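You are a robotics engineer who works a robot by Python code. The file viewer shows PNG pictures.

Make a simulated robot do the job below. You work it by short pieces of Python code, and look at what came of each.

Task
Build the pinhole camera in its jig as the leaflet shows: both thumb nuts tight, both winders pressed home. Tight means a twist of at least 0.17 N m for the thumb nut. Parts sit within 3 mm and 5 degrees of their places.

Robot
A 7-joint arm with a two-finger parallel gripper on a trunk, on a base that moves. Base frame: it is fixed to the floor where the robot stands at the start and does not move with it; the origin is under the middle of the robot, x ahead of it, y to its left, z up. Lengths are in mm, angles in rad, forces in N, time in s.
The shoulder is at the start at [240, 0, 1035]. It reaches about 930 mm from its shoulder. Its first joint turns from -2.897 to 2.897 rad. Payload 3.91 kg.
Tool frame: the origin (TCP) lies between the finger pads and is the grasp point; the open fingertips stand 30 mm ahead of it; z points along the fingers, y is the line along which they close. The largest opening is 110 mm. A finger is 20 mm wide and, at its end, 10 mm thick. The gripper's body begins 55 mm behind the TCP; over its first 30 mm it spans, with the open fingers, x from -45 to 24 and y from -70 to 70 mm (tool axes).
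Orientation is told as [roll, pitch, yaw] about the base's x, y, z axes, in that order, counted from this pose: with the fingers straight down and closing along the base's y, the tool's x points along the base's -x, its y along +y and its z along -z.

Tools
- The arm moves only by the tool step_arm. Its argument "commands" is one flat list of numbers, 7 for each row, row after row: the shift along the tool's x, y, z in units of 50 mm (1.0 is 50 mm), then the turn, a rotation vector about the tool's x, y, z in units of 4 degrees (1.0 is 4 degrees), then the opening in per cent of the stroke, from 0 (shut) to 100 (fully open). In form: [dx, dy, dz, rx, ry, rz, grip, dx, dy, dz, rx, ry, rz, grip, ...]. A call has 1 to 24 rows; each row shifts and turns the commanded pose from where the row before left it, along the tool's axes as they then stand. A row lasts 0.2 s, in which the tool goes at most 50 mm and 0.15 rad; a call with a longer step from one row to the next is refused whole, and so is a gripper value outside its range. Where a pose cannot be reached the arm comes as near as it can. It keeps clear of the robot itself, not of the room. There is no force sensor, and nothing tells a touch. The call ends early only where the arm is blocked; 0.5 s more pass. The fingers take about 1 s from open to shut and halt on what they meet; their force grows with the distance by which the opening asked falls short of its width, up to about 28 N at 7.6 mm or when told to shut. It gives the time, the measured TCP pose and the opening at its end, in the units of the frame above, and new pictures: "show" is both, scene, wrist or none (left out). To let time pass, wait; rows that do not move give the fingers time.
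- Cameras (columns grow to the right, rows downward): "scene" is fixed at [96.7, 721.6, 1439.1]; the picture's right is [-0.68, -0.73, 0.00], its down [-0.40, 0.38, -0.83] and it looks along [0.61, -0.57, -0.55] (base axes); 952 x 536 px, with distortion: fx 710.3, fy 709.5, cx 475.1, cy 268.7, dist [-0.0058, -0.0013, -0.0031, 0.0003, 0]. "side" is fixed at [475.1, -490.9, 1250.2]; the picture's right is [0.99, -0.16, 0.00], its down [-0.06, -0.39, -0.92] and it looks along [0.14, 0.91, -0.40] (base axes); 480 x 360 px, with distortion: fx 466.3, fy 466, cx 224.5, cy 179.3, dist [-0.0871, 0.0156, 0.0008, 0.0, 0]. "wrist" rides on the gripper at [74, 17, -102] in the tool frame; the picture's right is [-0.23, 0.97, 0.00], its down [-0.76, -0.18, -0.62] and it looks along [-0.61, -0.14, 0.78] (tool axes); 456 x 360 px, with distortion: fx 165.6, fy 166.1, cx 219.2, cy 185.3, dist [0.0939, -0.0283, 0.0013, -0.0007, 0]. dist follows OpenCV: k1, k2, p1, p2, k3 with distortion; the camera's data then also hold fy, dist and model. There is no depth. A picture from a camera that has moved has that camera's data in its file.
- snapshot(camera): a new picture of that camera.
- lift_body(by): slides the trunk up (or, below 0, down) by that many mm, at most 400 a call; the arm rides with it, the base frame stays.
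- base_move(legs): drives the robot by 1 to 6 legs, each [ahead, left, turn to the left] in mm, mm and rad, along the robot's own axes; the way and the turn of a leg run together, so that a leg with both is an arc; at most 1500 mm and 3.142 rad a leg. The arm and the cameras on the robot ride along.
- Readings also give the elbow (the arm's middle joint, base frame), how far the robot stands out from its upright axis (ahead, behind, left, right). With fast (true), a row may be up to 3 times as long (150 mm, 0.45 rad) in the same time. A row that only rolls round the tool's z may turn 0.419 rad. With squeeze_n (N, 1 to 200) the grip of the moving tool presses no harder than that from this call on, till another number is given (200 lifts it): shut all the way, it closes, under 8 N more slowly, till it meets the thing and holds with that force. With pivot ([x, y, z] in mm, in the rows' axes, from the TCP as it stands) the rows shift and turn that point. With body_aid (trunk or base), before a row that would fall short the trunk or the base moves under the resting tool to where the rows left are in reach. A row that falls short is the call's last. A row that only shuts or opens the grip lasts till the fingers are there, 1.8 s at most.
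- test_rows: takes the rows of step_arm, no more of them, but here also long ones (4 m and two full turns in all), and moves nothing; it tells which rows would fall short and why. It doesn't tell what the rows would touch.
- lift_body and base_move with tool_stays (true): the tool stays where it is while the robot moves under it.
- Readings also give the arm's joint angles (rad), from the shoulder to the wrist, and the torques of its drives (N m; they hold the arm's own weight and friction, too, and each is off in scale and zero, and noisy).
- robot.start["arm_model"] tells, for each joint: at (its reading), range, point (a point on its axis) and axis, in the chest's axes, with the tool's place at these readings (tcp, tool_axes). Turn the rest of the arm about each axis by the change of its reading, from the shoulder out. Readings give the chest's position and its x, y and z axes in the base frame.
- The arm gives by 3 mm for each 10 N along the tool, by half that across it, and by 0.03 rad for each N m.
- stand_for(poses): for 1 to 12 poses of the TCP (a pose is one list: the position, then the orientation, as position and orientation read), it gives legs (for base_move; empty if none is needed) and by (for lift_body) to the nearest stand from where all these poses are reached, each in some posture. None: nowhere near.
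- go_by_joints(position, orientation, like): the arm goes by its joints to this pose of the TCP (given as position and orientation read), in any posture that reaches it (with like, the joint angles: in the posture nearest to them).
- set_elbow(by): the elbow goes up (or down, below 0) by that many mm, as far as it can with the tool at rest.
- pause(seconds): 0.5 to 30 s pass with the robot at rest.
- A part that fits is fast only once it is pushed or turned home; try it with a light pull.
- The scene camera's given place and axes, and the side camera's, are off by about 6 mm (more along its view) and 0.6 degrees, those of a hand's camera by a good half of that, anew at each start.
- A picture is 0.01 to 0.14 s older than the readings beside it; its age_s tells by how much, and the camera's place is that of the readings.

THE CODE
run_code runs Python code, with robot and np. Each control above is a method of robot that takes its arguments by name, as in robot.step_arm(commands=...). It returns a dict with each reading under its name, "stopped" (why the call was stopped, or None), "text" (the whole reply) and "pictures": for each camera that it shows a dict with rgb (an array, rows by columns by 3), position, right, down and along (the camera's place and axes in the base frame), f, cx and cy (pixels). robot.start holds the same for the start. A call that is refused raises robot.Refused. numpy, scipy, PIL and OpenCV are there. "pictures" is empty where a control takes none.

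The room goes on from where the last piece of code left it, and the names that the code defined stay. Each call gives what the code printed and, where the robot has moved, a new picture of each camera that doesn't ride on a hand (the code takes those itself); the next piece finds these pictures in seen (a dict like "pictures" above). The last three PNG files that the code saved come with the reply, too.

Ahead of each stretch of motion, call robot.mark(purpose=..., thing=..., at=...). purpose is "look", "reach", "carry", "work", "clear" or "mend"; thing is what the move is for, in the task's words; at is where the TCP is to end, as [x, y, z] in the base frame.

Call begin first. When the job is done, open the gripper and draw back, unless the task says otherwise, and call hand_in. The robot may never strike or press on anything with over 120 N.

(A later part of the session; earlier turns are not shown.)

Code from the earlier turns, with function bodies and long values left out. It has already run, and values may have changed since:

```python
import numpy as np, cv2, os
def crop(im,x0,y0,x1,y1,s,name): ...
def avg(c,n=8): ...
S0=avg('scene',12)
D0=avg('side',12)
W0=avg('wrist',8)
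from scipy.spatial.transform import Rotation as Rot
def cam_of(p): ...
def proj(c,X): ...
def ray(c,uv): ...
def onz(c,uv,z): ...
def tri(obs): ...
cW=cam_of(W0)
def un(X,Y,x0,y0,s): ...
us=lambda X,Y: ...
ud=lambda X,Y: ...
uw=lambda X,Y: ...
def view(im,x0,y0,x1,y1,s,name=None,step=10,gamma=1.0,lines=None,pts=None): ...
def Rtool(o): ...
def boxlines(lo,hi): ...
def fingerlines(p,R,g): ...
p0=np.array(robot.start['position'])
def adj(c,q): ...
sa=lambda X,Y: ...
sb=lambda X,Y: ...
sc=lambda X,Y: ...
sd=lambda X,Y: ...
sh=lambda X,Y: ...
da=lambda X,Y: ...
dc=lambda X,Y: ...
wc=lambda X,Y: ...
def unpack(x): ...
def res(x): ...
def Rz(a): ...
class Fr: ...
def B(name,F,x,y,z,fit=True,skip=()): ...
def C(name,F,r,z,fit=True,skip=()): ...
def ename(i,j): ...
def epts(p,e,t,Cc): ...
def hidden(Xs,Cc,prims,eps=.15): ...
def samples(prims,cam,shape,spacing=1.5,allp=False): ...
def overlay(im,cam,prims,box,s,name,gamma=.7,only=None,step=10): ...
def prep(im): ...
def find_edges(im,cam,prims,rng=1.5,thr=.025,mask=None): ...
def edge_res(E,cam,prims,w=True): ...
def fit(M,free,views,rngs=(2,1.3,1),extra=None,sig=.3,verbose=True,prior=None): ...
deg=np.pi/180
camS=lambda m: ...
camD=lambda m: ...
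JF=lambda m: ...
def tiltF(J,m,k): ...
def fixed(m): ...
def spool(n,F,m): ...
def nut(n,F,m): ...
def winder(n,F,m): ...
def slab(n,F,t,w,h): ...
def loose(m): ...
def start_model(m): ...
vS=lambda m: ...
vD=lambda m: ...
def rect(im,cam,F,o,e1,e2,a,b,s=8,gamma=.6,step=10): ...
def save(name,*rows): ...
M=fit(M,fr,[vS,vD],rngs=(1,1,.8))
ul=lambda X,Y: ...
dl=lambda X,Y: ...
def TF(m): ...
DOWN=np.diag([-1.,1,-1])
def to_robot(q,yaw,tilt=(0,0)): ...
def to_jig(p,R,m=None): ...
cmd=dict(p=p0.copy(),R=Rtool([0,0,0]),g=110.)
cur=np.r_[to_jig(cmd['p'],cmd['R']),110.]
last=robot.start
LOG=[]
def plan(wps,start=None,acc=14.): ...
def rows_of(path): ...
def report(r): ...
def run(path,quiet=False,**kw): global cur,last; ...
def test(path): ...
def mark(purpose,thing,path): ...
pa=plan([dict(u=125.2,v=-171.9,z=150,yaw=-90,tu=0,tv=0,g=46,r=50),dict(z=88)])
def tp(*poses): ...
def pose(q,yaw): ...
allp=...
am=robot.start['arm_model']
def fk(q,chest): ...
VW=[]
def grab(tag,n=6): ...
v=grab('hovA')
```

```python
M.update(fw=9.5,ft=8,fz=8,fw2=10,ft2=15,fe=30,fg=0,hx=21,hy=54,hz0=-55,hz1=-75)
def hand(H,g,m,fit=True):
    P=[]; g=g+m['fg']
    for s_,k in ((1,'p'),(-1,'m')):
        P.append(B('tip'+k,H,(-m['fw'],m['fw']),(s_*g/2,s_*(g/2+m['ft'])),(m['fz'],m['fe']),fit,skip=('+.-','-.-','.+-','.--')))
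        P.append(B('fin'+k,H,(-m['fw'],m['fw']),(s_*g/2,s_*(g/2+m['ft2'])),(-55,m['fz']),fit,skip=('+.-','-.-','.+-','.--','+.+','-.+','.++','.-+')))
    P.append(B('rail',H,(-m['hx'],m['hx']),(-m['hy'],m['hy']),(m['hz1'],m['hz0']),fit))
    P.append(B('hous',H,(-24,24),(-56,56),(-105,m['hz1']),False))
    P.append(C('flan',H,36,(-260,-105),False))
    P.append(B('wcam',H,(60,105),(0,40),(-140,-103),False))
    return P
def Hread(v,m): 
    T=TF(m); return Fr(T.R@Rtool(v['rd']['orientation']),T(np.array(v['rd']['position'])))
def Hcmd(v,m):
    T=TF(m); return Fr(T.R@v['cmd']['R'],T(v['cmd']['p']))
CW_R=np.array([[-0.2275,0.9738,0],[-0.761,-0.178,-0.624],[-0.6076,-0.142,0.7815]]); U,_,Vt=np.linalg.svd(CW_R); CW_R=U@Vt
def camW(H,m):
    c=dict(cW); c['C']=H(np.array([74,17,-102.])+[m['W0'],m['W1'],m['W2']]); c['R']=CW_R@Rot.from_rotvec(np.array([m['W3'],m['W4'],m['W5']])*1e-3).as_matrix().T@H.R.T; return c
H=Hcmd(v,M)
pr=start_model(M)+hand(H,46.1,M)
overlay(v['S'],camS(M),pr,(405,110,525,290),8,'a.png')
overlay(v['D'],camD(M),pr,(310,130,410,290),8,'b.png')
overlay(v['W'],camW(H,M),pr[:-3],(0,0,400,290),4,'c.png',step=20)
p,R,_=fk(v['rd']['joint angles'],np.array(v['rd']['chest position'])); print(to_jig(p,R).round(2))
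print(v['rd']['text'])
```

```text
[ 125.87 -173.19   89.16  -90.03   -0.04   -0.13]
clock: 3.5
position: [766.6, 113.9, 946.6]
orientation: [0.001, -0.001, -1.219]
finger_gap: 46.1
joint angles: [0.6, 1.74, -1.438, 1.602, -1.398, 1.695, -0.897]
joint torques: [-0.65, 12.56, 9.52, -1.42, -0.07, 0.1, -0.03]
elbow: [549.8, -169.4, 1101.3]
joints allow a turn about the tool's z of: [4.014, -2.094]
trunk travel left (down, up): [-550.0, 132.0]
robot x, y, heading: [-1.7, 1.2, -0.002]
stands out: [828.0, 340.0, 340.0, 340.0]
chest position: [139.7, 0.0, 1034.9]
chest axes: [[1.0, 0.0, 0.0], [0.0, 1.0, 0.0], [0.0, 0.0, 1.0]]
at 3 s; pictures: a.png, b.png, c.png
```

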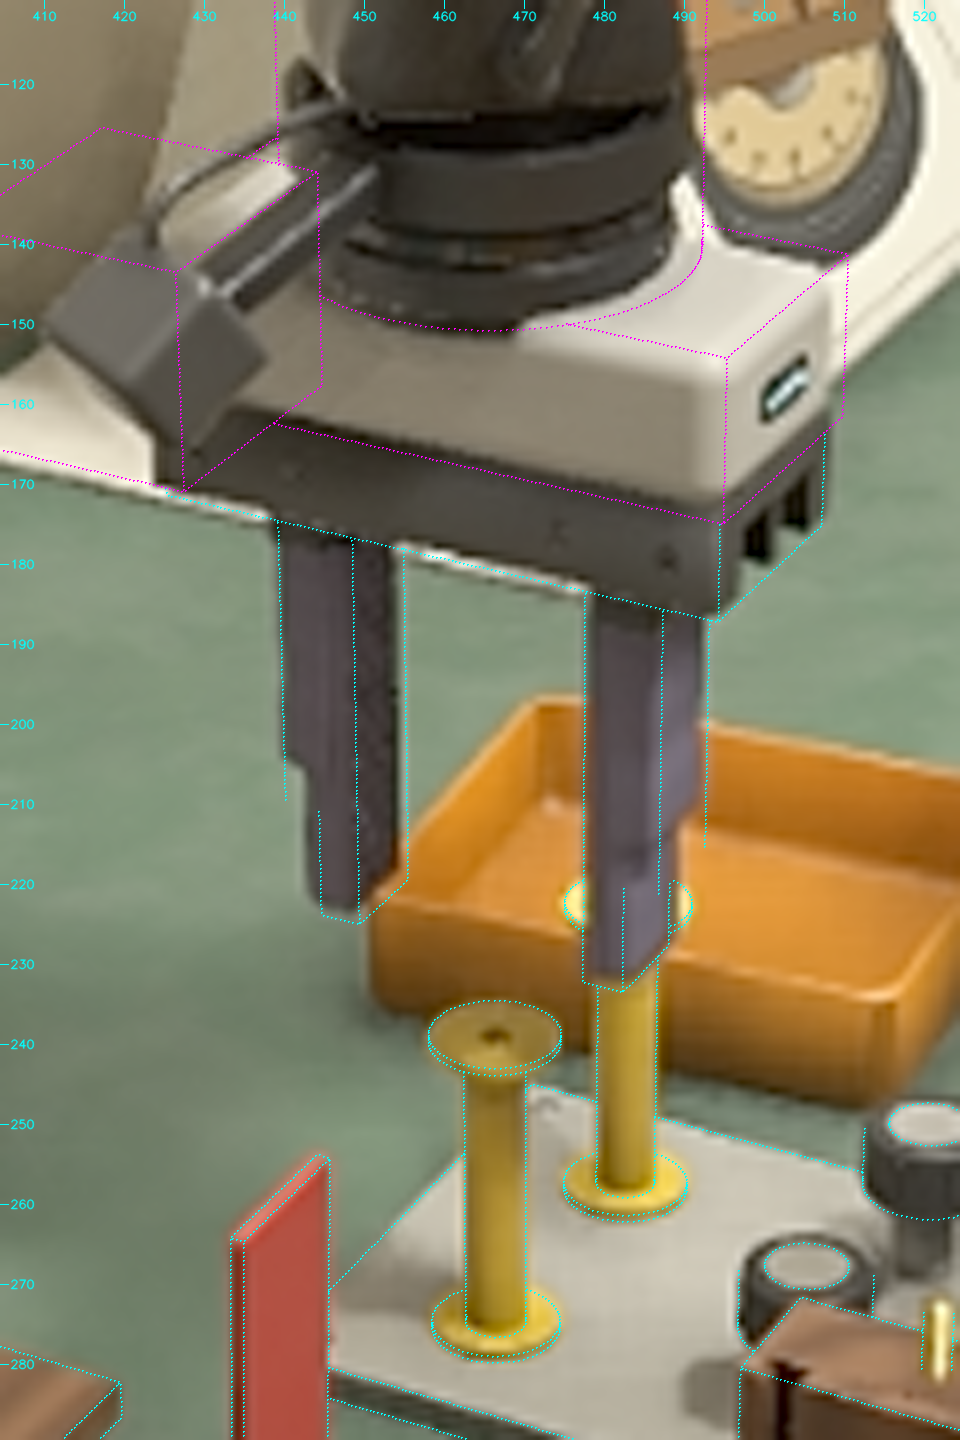

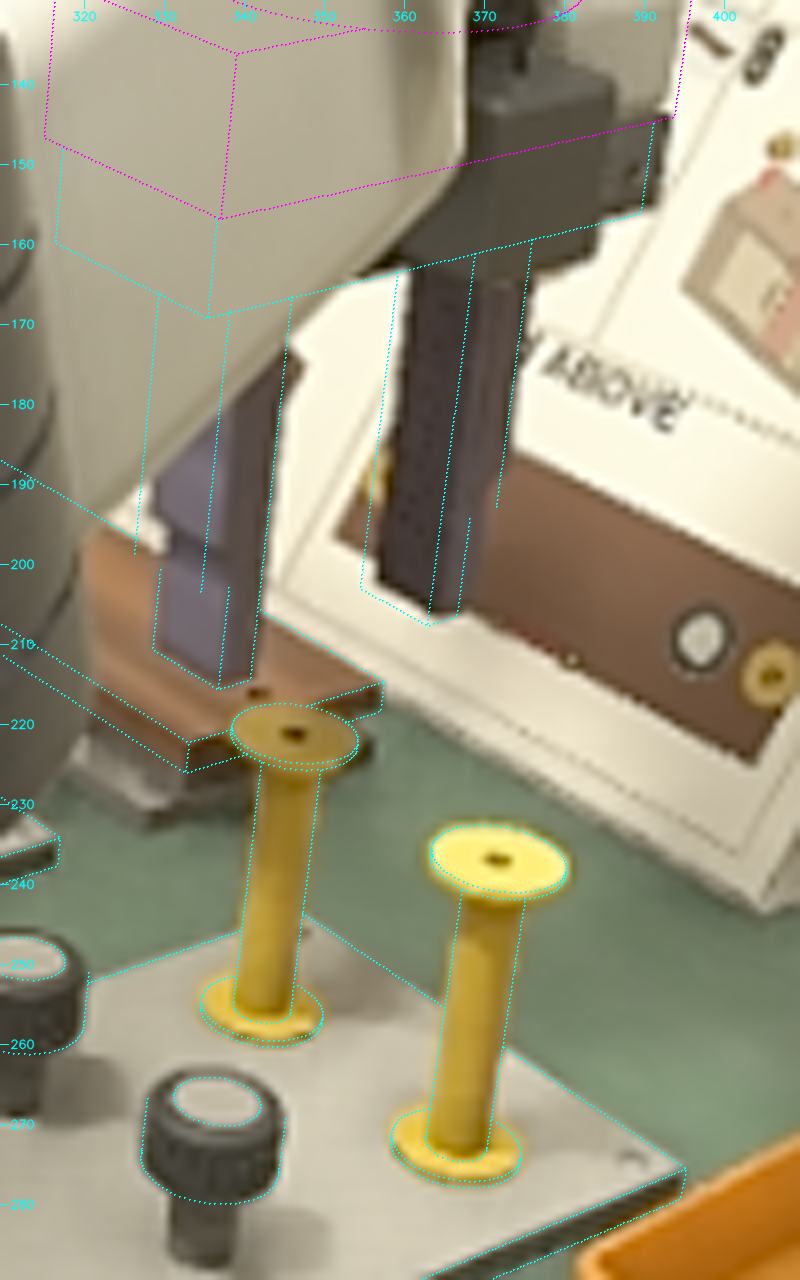

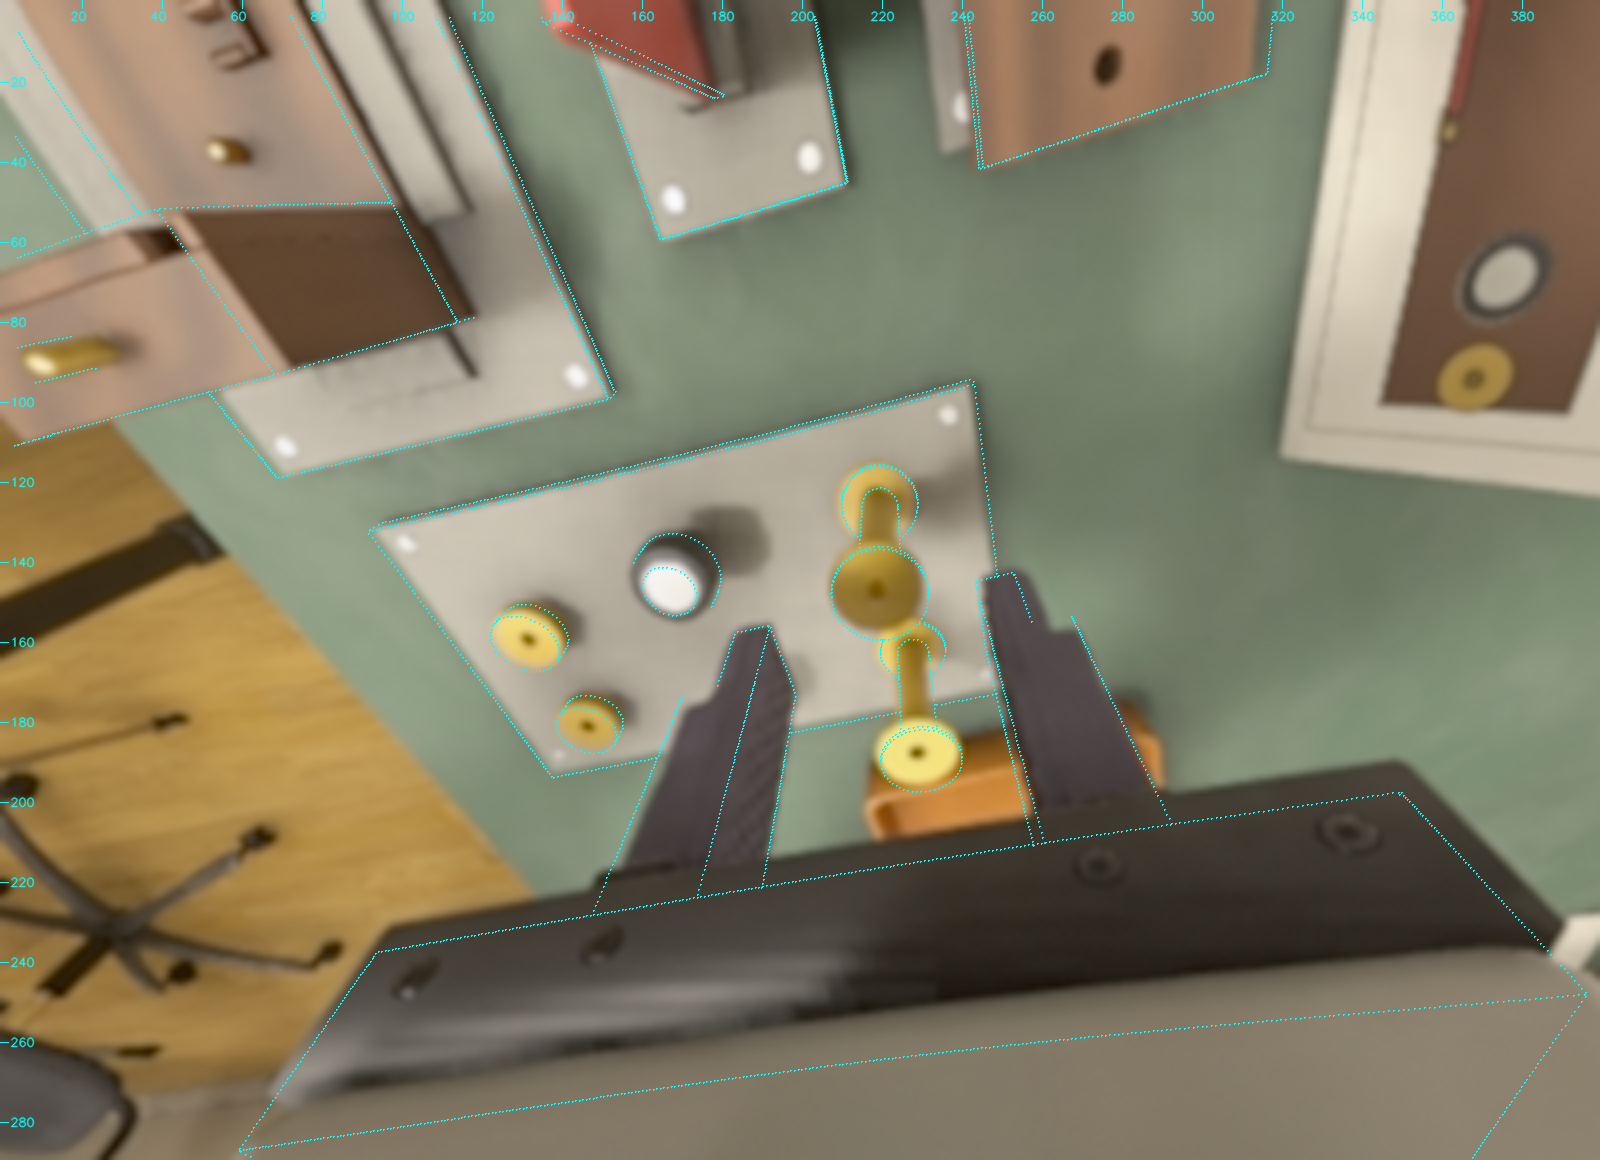

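```python
def armprims(v):
    _,_,P=fk(v['rd']['joint angles'],np.array(v['rd']['chest position'])); out=[]
    def cap(a,b,r,e0,e1):
        d=b-a;L=np.linalg.norm(d);z=d/L;x=np.cross(z,[.1,.2,1]);x/=np.linalg.norm(x)
        out.append(C('arm',Fr(np.stack([x,np.cross(z,x),z],1),a),r,(-e0,L+e1),False))
    cap(P[1],P[3],62,60,75);cap(P[3],P[5],58,75,55); cap(P[3]-[0,0,1],P[3]+[0,0,1],80,80,80)
    return out
def Hv(i,m):
    H=Hcmd(VW[i],m); d=np.array([m.get('h%d_%d'%(i,k),0) for k in range(6)]); Jr=JF(m).R
    R=Rot.from_rotvec(Jr@d[3:]*1e-3).as_matrix()@H.R
    return Fr(R,H.t+H.R[:,2]*30+Jr@d[:3]-R[:,2]*30)
def addh(i):
    for k in range(6): M.setdefault('h%d_%d'%(i,k),0.)
    return {'h%d_%d'%(i,k):(1. if k<3 else 3.) for k in range(6)}
def hjig(H,m=None):
    m=m or M; J=JF(m); Rj_=J.R.T@H.R; z=Rj_[:,2]; A=Rj_@DOWN
    return np.r_[J.inv(H([0,0,30])),np.degrees(np.arctan2(A[1,0]-A[0,1],A[0,0]+A[1,1])),np.degrees(z[1]),np.degrees(-z[0])]
def nofit(P): return [{**p,'fit':False} for p in P]
def views_of(i,world,which='SDW',statics=False):
    v=VW[i]; g=v['rd']['finger_gap']; A=armprims(v); out=[]
    def fx(k,cf):
        def f(m):
            W=world(m,i); H=Hv(i,m)
            return v[k],cf(m),[p if (statics or p.get('live')) else {**p,'fit':False} for p in W]+hand(H,g,m)+A
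        return f
    if 'S' in which: out.append(fx('S',camS))
    if 'D' in which: out.append(fx('D',camD))
    def fw(m):
        H=Hv(i,m); return v['W'],camW(H,m),world(m,i)+hand(H,g,m)[:-2]
    if 'W' in which: out.append(fw)
    return out
M.update(hx=22,hy=54,hz0=-54.5,fz=3,ft=9,T0=1,T1=0,T2=0.7,W0=0,W1=1.5,W2=1)
_h=hand
def hand(H,g,m,fit=True):
    P=_h(H,g,m,fit); P[-1]['lo'][:]=[62,2,-135]; P[-1]['hi'][:]=[100,38,-103]; P[-2]['r']=33; P[-3]['lo'][:2]=[-m['hx'],-54];P[-3]['hi'][:2]=[m['hx'],54]
    P[4]['skip']=('.+-','.--','+.-','-.-')
    P.insert(5,B('plug',H,(-46,-m['hx']),(-22,22),(-105,-60),False))
    return P
w0=lambda m,i:start_model(m)
fr2={**addh(0),**addh(1),**{k:2 for k in 'fw ft fz ft2 hx hy hz0'.split()},'fg':.7,'fe':.5,**{'W%d'%i:(2.5 if i<3 else 5) for i in range(6)},**{'T%d'%i:(4 if i<3 else 3) for i in range(6)}}
pri={k:0 for k in fr2 if k[0] in 'hWT' and k[1].isdigit()}; pri.update(fe=30,fg=0)
M2=fit(M,fr2,views_of(0,w0,'SW')+views_of(1,w0),rngs=(3,2.5,2,1.5,1.2),prior=pri)
for i in (0,1): print(hjig(Hv(i,M2),M2).round(2),VW[i]['cur'].round(2))
vs=views_of(1,w0)
a=overlay(*vs[0](M2),(405,130,525,290),6,None); b=overlay(*vs[1](M2),(310,130,410,290),6,None); save('a.png',[a,b])
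overlay(*vs[2](M2),(0,0,400,290),4,'c.png',step=20)
overlay(*views_of(0,w0,'S')[0](M2),(570,0,770,210),5,'b.png');
```

```text
n [429, 1651, 245, 56, 2371] med res px 0.13 | h0_0 -0.09(0.74), h0_1 0.27(0.77), h0_2 -0.49(0.75), h0_3 2.14(1.71), h0_4 0.37(1.74), h0_5 1.08(1.64), h1_0 0.13(0.74), h1_1 -0.32(0.76), h1_2 0.56(0.76), h1_3 -0.42(1.78), h1_4 0.08(1.67), h1_5 1.55(1.69), fw 9.76(0.04), ft 9.26(0.10), fz 3.00(2.00), ft2 13.86(0.06), hx 22.69(0.08), hy 55.23(0.09), hz0 -55.05(0.49), fg 1.80(0.09), fe 30.16(0.47), W0 0.85(0.10), W1 -0.76(0.11), W2 -3.69(0.50), W3 -3.27(0.61), W4 2.93(0.96), W5 1.68(0.76), T0 0.92(0.78), T1 -0.47(0.79), T2 1.17(0.85), T3 0.55(1.72), T4 -0.89(1.59), T5 2.12(1.64)
[-155.05   27.29  319.83  -19.92    0.13   -0.04] [-155.27   28.18  319.3   -20.1     0.     -0.    110.  ]
[ 126.31 -172.73   89.83  -89.79   -0.01   -0.05] [ 125.2 -171.9   88.   -90.     0.     0.    46. ]
at 3 s; pictures: a.png, c.png, b.png
```

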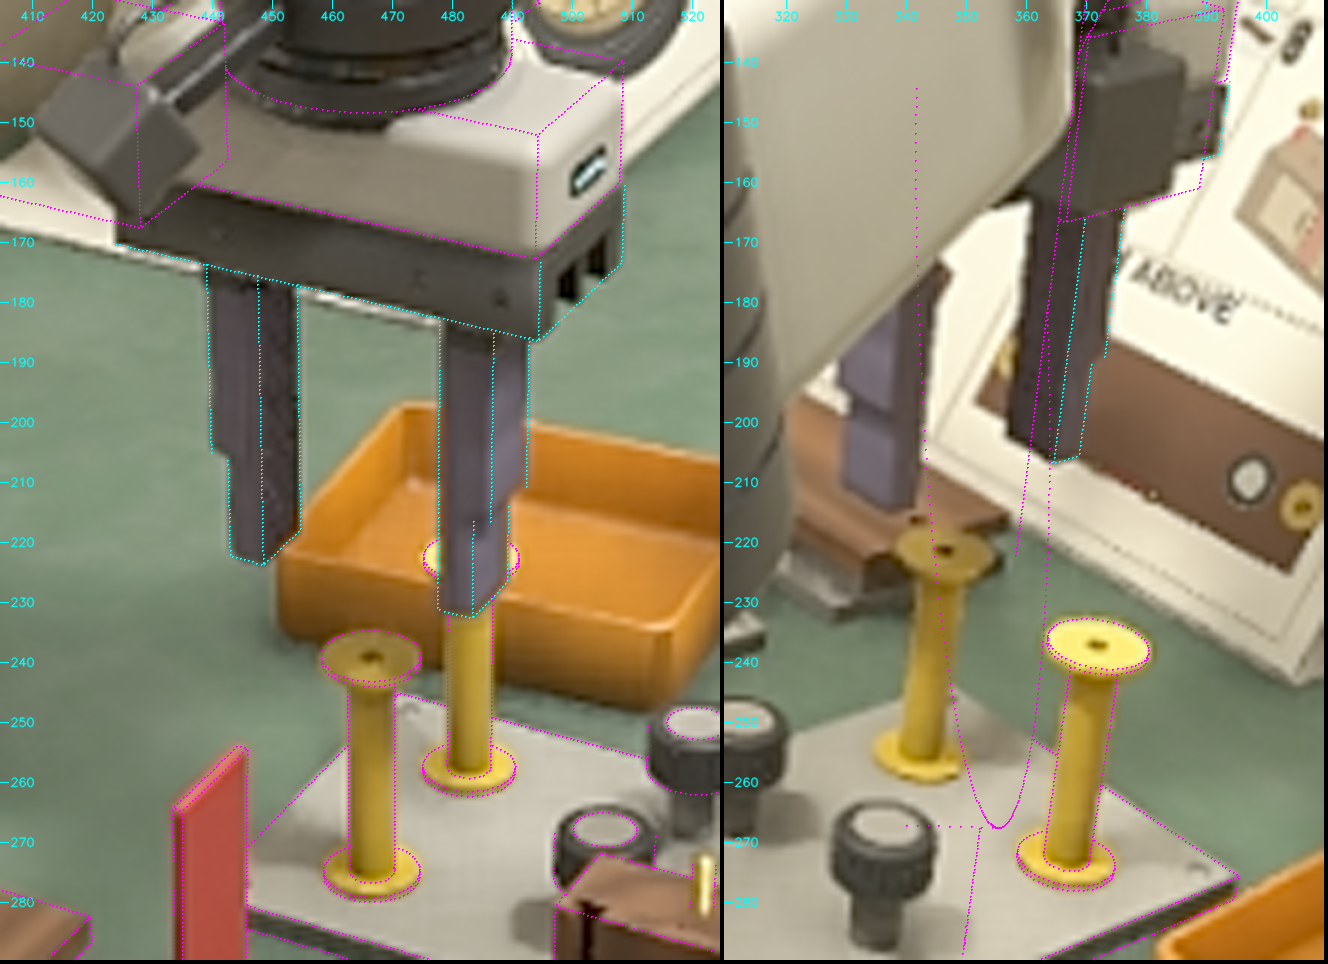

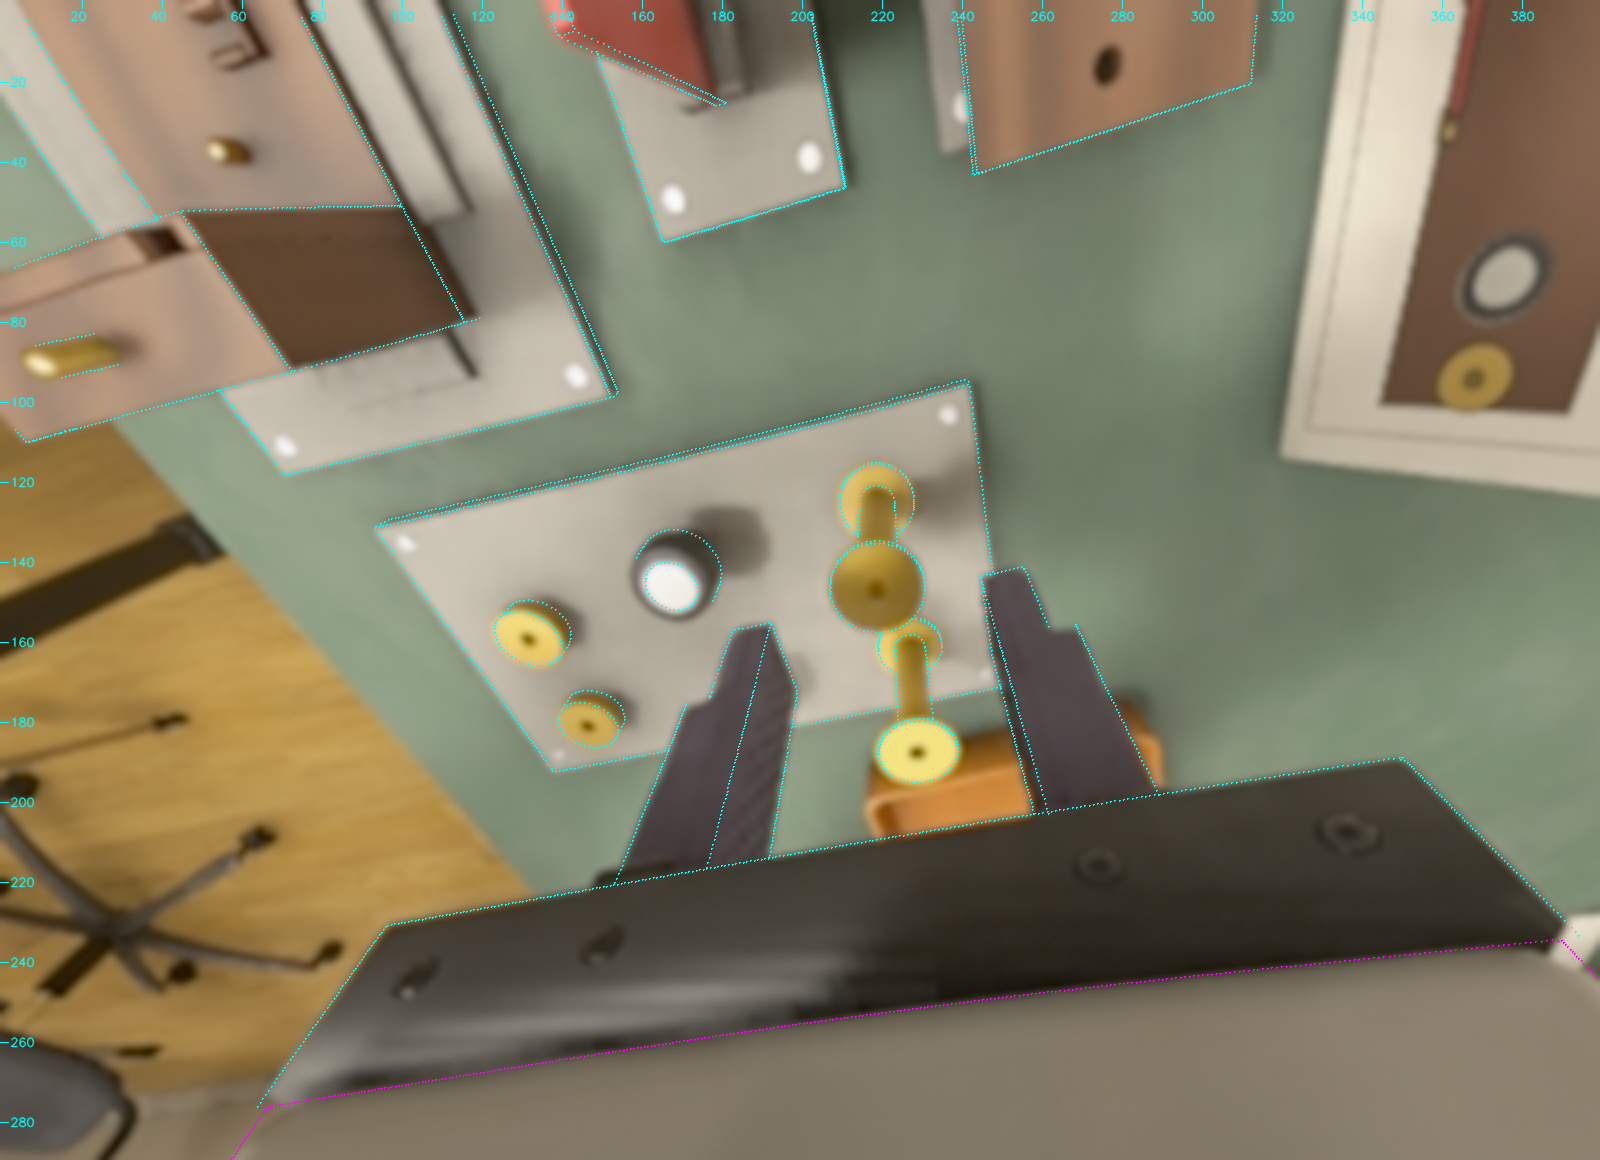

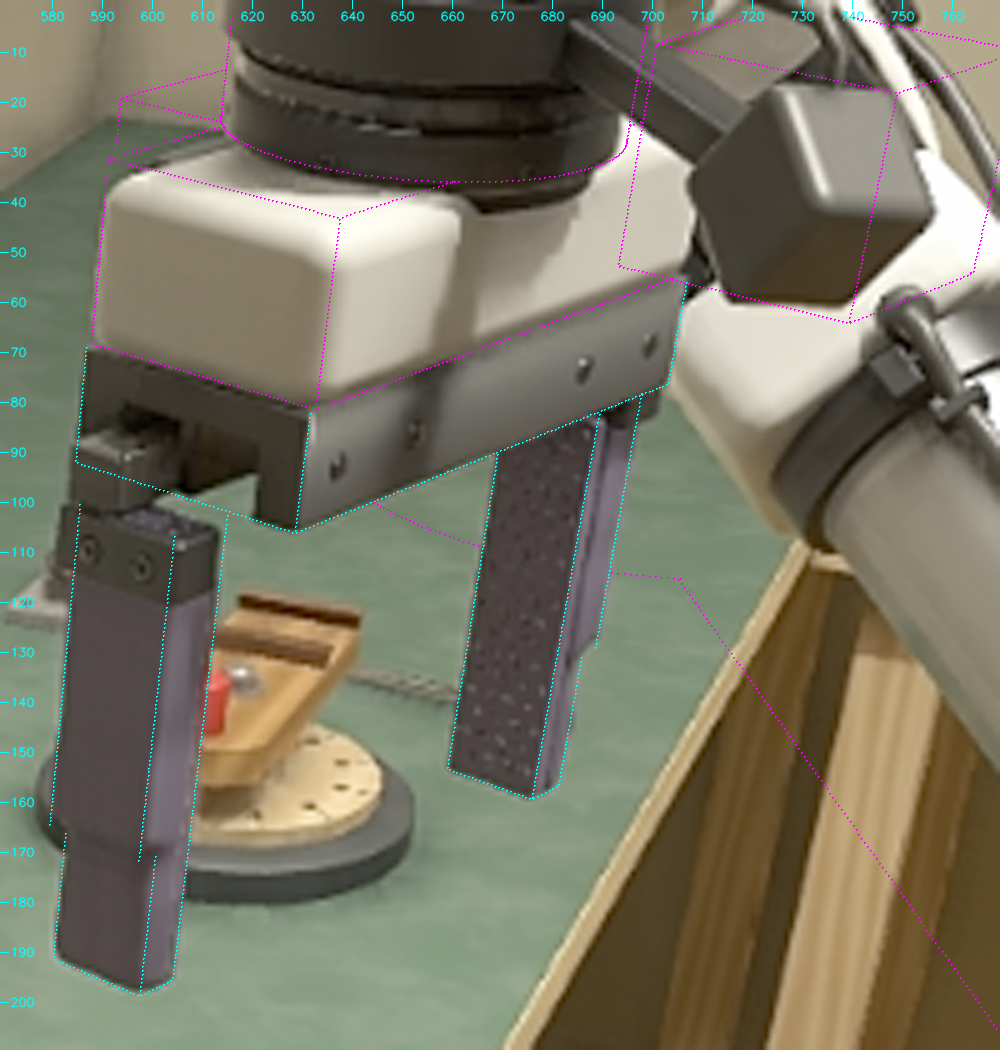

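```python
M=M2
def sync():
    global cur
    q=to_jig(cmd['p'],cmd['R']); q[3]+=360*np.round((cur[3]-q[3])/360); cur=np.r_[q,cur[6]]
sync(); print(cur.round(2))
robot.mark(purpose='look',thing='jig',at=[float(x) for x in cmd['p'].round(1)])
r=robot.set_elbow(by=195); last=r; report(r); print(r['text'])
v=grab('hovA2')
def locate(world,which='SDW',i=None,free=None,rngs=(3,2,1.3,1),show=True,prior=None):
    global M
    i=len(VW)-1 if i is None else i
    f={**addh(i),**(free or {})}
    for k in list(addh(i)): f[k]*=2
    M=fit(M,f,views_of(i,world,which),rngs=rngs,prior={**{k:0 for k in addh(i)},**(prior or {})})
    h=hjig(Hv(i,M)); print('hand',h.round(2)); return h
locate(w0)
p,R,_=fk(v['rd']['joint angles'],np.array(v['rd']['chest position'])); print('fk',to_jig(p,R).round(2))
```

```text
[ 126.17 -172.41   89.27  -89.88    0.01   -0.06   46.  ]
t 4.7 read [ 126.3  -174.1    90.76  -89.94   -0.1    -0.12] err [ 0.13 -1.69  1.5  -0.06 -0.11 -0.06] gap 46.1 stop None
  q [0.571, 2.138, -1.843, 1.602, -0.995, 1.325, -1.042] tq [-0.47, 11.48, 7.3, -5.64, -0.05, 0.09, 0.06] elbow [518.6, -140.2, 1222.5] chest 1035.1
clock: 4.7
position: [766.7, 114.9, 946.7]
orientation: [0.001, -0.002, -1.221]
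finger_gap: 46.1
joint angles: [0.571, 2.138, -1.843, 1.602, -0.995, 1.325, -1.042]
joint torques: [-0.47, 11.48, 7.3, -5.64, -0.05, 0.09, 0.06]
elbow: [518.6, -140.2, 1222.5]
out of reach, approached as far as the arm can: row 1
trunk travel left (down, up): [-550.0, 132.0]
robot x, y, heading: [-1.7, 1.2, -0.002]
stands out: [828.0, 340.0, 340.0, 340.0]
chest position: [139.5, 0.2, 1035.1]
chest axes: [[1.0, 0.0, 0.0003], [0.0, 1.0, -0.0002], [-0.0003, 0.0002, 1.0]]
n [240, 206, 2298] med res px 0.12 | h2_0 0.08(0.04), h2_1 -0.46(0.04), h2_2 1.04(0.07), h2_3 -1.93(0.48), h2_4 0.10(0.41), h2_5 1.32(0.32)
hand [ 126.26 -172.87   90.3   -89.8    -0.1    -0.05]
fk [ 126.39 -174.01   90.74  -89.95   -0.1    -0.12]
at 5 s; pictures: scene, side
```

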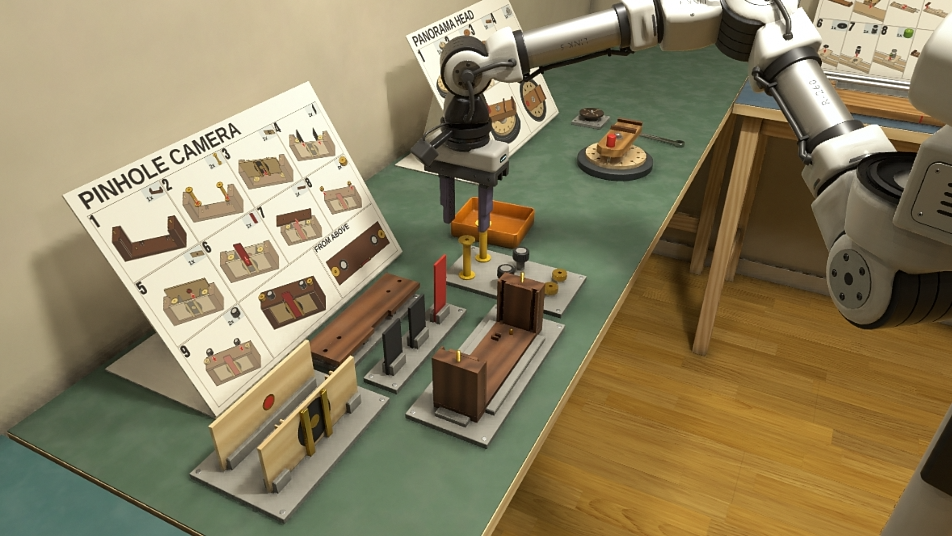

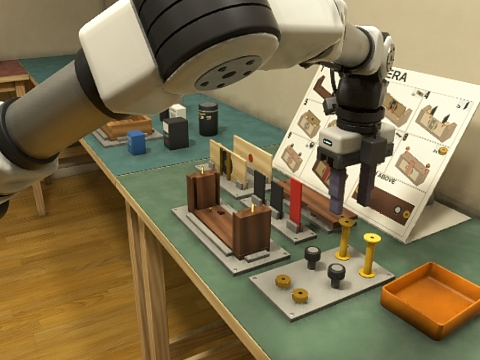

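```python
def grip(g,**kw):
    x=cur.copy(); x[6]=g; return run(np.array([x]),**kw)
pa=plan([dict(u=125.1,v=-171.4,z=53,yaw=-90,tu=0,tv=0,s=20)])
mark('reach','spool',pa); run(pa); grip(0,squeeze_n=15)
v=grab('gripA')
h=locate(w0)
vs=views_of(len(VW)-1,w0)
a=overlay(*vs[0](M),(430,190,510,290),6,None); b=overlay(*vs[1](M),(310,180,390,280),6,None); c=overlay(*vs[2](M),(170,110,270,210),6,None); save('a.png',[a,b,c])
```

```text
t 5.9 read [ 125.31 -172.23   52.86  -89.82   -0.1    -0.12] err [ 0.21 -0.83 -0.14  0.18 -0.1  -0.12] gap 46.1 stop None
  q [0.599, 1.957, -1.735, 1.639, -1.194, 1.393, -0.948] tq [-0.02, 12.34, 9.15, -4.21, -0.04, 0.18, 0.09] elbow [536.0, -160.9, 1165.4] chest 1035.1
t 7.4 read [ 125.49 -172.61   52.86  -89.82   -0.1    -0.12] err [ 0.39 -1.21 -0.14  0.18 -0.1  -0.12] gap 24.6 stop None
  q [0.599, 1.957, -1.735, 1.639, -1.192, 1.393, -0.948] tq [-0.18, 12.11, 8.46, -3.98, -0.09, 0.16, 0.09] elbow [536.0, -160.9, 1165.4] chest 1035.0
n [218, 144, 2111] med res px 0.12 | h3_0 -0.64(0.04), h3_1 0.21(0.04), h3_2 -0.75(0.07), h3_3 -1.07(0.58), h3_4 -0.74(0.54), h3_5 4.17(0.36)
hand [ 124.46 -171.19   52.25  -89.76   -0.06   -0.04]
at 7 s; pictures: scene, side, a.png
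```

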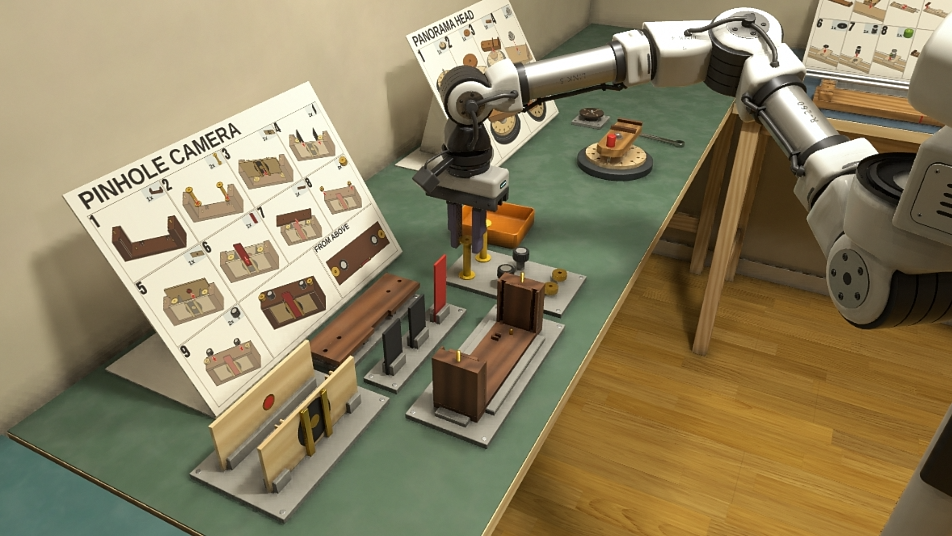

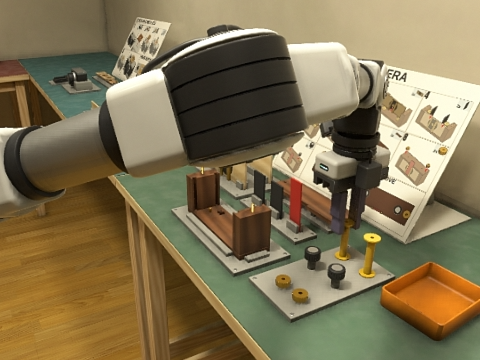

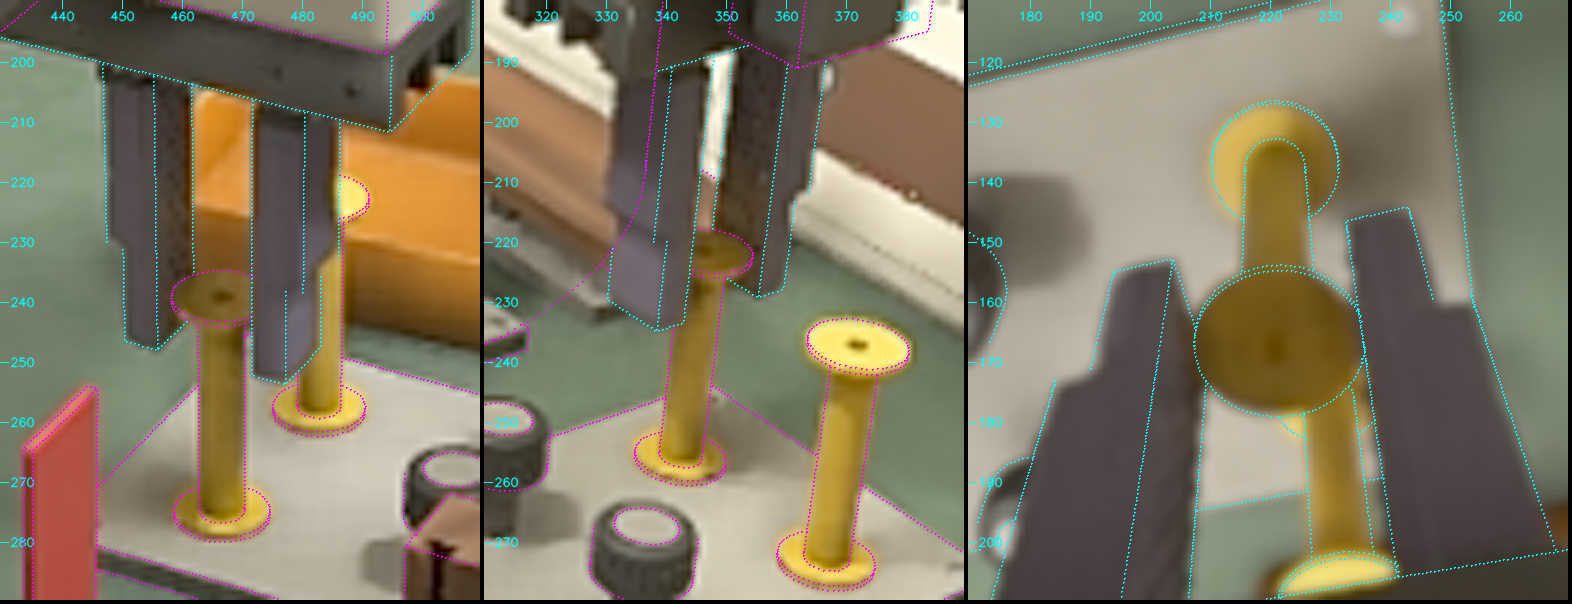

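```python
pa=plan([dict(z=72,s=18,r=4),dict(z=152,r=45),dict(u=0,v=-60,r=28),dict(z=79,s=30)])
print(len(pa)); mark('carry','spool',pa); run(pa)
v=grab('hovPegR')
# held part: pose in the hand (frame at the fingertip centre, axes as the jig's at yaw -90)
def heldF(H,m,k):
    R0_=(Rz(-90*deg)@DOWN).T
    return H.sub([0,0,30],R=R0_).sub([m[k+'_u'],m[k+'_v'],m[k+'_z']],R=Rot.from_rotvec(np.array([m[k+'_a'],m[k+'_b'],m[k+'_c']])*deg).as_matrix())
def live(P): return [{**p,'live':True} for p in P]
def sethold(k,u=0,v=0,z=0,a=0,b=0,c=0): M.update({k+'_u':u,k+'_v':v,k+'_z':z,k+'_a':a,k+'_b':b,k+'_c':c})
def holdfree(k,keys='uvzab'): return {k+'_'+x:(1.5 if x in 'uvz' else 2) for x in keys}
def pj(F,pt=(0,0,0)):
    J=JF(M); R=J.R.T@F.R; return np.r_[J.inv(F(pt)),np.degrees(Rot.from_matrix(R).as_rotvec())].round(2)
gone={'sA'}; placed={}
def pegs(m): return [C('peg',JF(m).sub([0,s_*60,10.2]),2.5,(0,7),False) for s_ in (1,-1)]
def base(m):
    P=fixed(m)+pegs(m)+sum([x for k,x in loose(m).items() if k not in gone],[])
    for k,f in placed.items(): P+=f(m)
    return P
sethold('sA',.5,-.7,13.4)
topspool=lambda n,F,m:spool(n,F.sub([0,0,-m['sph']]),m)
wA=lambda m,i:base(m)+live(topspool('sA',heldF(Hv(i,m),m,'sA'),m))
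h=locate(wA,free=holdfree('sA'))
def show(world,pt,half=(40,40,60),s=(6.5,6.5,4.3),name='a.png',i=None,gamma=.7,raw=True):
    i=len(VW)-1 if i is None else i; row=[];row2=[]
    for vf,hf,sc_ in zip(views_of(i,world),half,s):
        im,cam,pr=vf(M); c=np.round(proj(cam,JF(M)(pt))[0]).astype(int)
        x0=int(np.clip(c[0]-hf,0,im.shape[1]-2*hf)); y0=int(np.clip(c[1]-hf,0,im.shape[0]-2*hf)); bx=(x0,y0,x0+2*hf,y0+2*hf)
        row.append(overlay(im,cam,pr,bx,sc_,None,gamma=gamma,step=20)); row2.append(view(im,*bx,sc_,None,gamma=gamma,step=20))
    save(name,*([row,row2] if raw else [row]))
F=heldF(Hv(len(VW)-1,M),M,'sA'); print('top',pj(F),'bottom',pj(F,[0,0,-M['sph']]))
show(wA,[0,-60,50])
```

```text
13
t 10.4 read [ -1.01 -60.13  79.06 -89.82  -0.1   -0.12] err [-1.01 -0.13  0.06  0.18 -0.1  -0.12] gap 24.0 stop None
  q [0.635, 1.855, -1.442, 2.089, -1.262, 1.539, -0.454] tq [0.0, 9.67, 9.13, -3.05, -0.12, 0.08, 0.11] elbow [538.2, -174.1, 1140.2] chest 1034.3
n [365, 0, 2155] med res px 0.10 | h4_0 -0.92(0.05), h4_1 0.71(0.09), h4_2 -0.83(0.08), h4_3 -1.02(0.68), h4_4 -0.98(0.39), h4_5 3.83(0.55), sA_u -0.03(0.15), sA_v 0.22(0.21), sA_z 14.14(0.23), sA_a -0.84(0.18), sA_b -0.72(0.17)
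hand [ -0.92 -59.29  78.17 -89.78  -0.06  -0.06]
top [ -0.96 -59.06  92.31  -0.9   -0.78   0.22] bottom [ -0.06 -60.09  26.63  -0.9   -0.78   0.22]
at 10 s; pictures: scene, side, a.png
```

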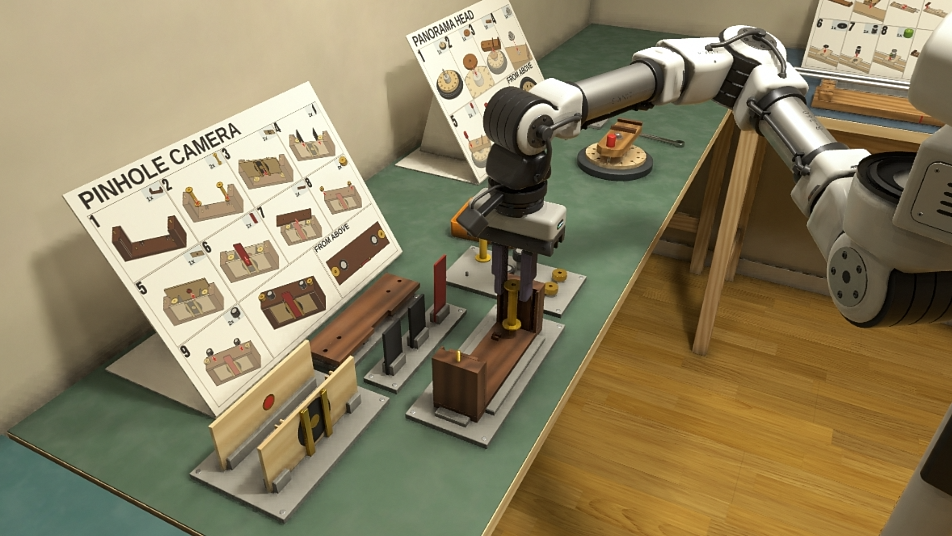

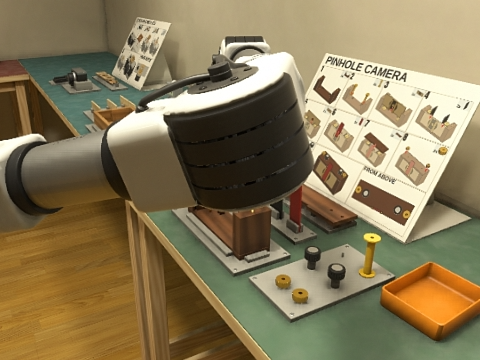

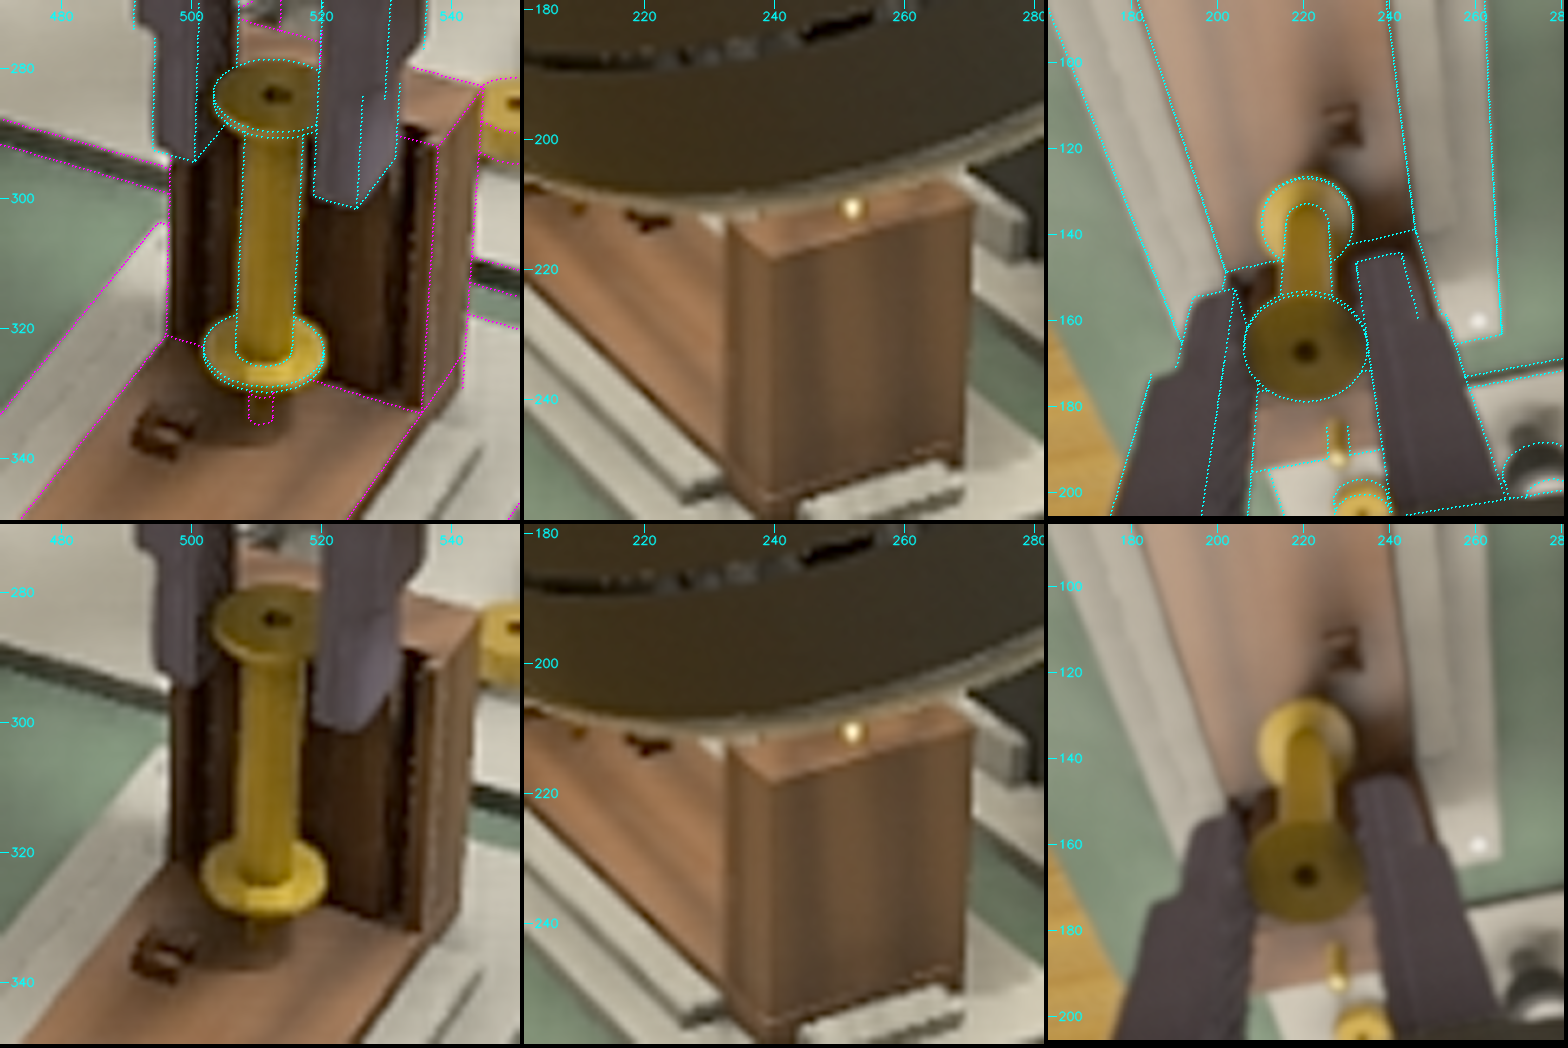

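```python
pa=plan([dict(z=66,s=8,r=1),dict(u=.5,v=-60.5,z=62.3,s=4)])
mark('carry','spool',pa); run(pa); v=grab('setR'); h=locate(wA,free=holdfree('sA'))
F=heldF(Hv(len(VW)-1,M),M,'sA'); print('top',pj(F),'bottom',pj(F,[0,0,-M['sph']]))
show(wA,[0,-60,40])
```

```text
t 11.3 read [  0.28 -61.15  61.96 -89.82  -0.1   -0.  ] err [-0.22 -0.65 -0.34  0.18 -0.1   0.  ] gap 24.0 stop None
  q [0.632, 1.836, -1.475, 2.096, -1.295, 1.518, -0.452] tq [-0.14, 9.29, 8.56, -3.24, -0.03, 0.18, 0.01] elbow [538.4, -176.7, 1132.9] chest 1034.4
n [353, 0, 2097] med res px 0.08 | h5_0 -0.02(0.05), h5_1 0.47(0.09), h5_2 -0.58(0.07), h5_3 -0.49(0.64), h5_4 -1.10(0.42), h5_5 4.06(0.57), sA_u 0.04(0.15), sA_v 0.19(0.22), sA_z 14.45(0.23), sA_a -0.83(0.19), sA_b -0.29(0.18)
hand [  0.48 -60.03  61.72 -89.77  -0.03  -0.06]
top [  0.5  -59.84  76.17  -0.86  -0.35   0.23] bottom [  0.91 -60.82  10.48  -0.86  -0.35   0.23]
at 11 s; pictures: scene, side, a.png
```

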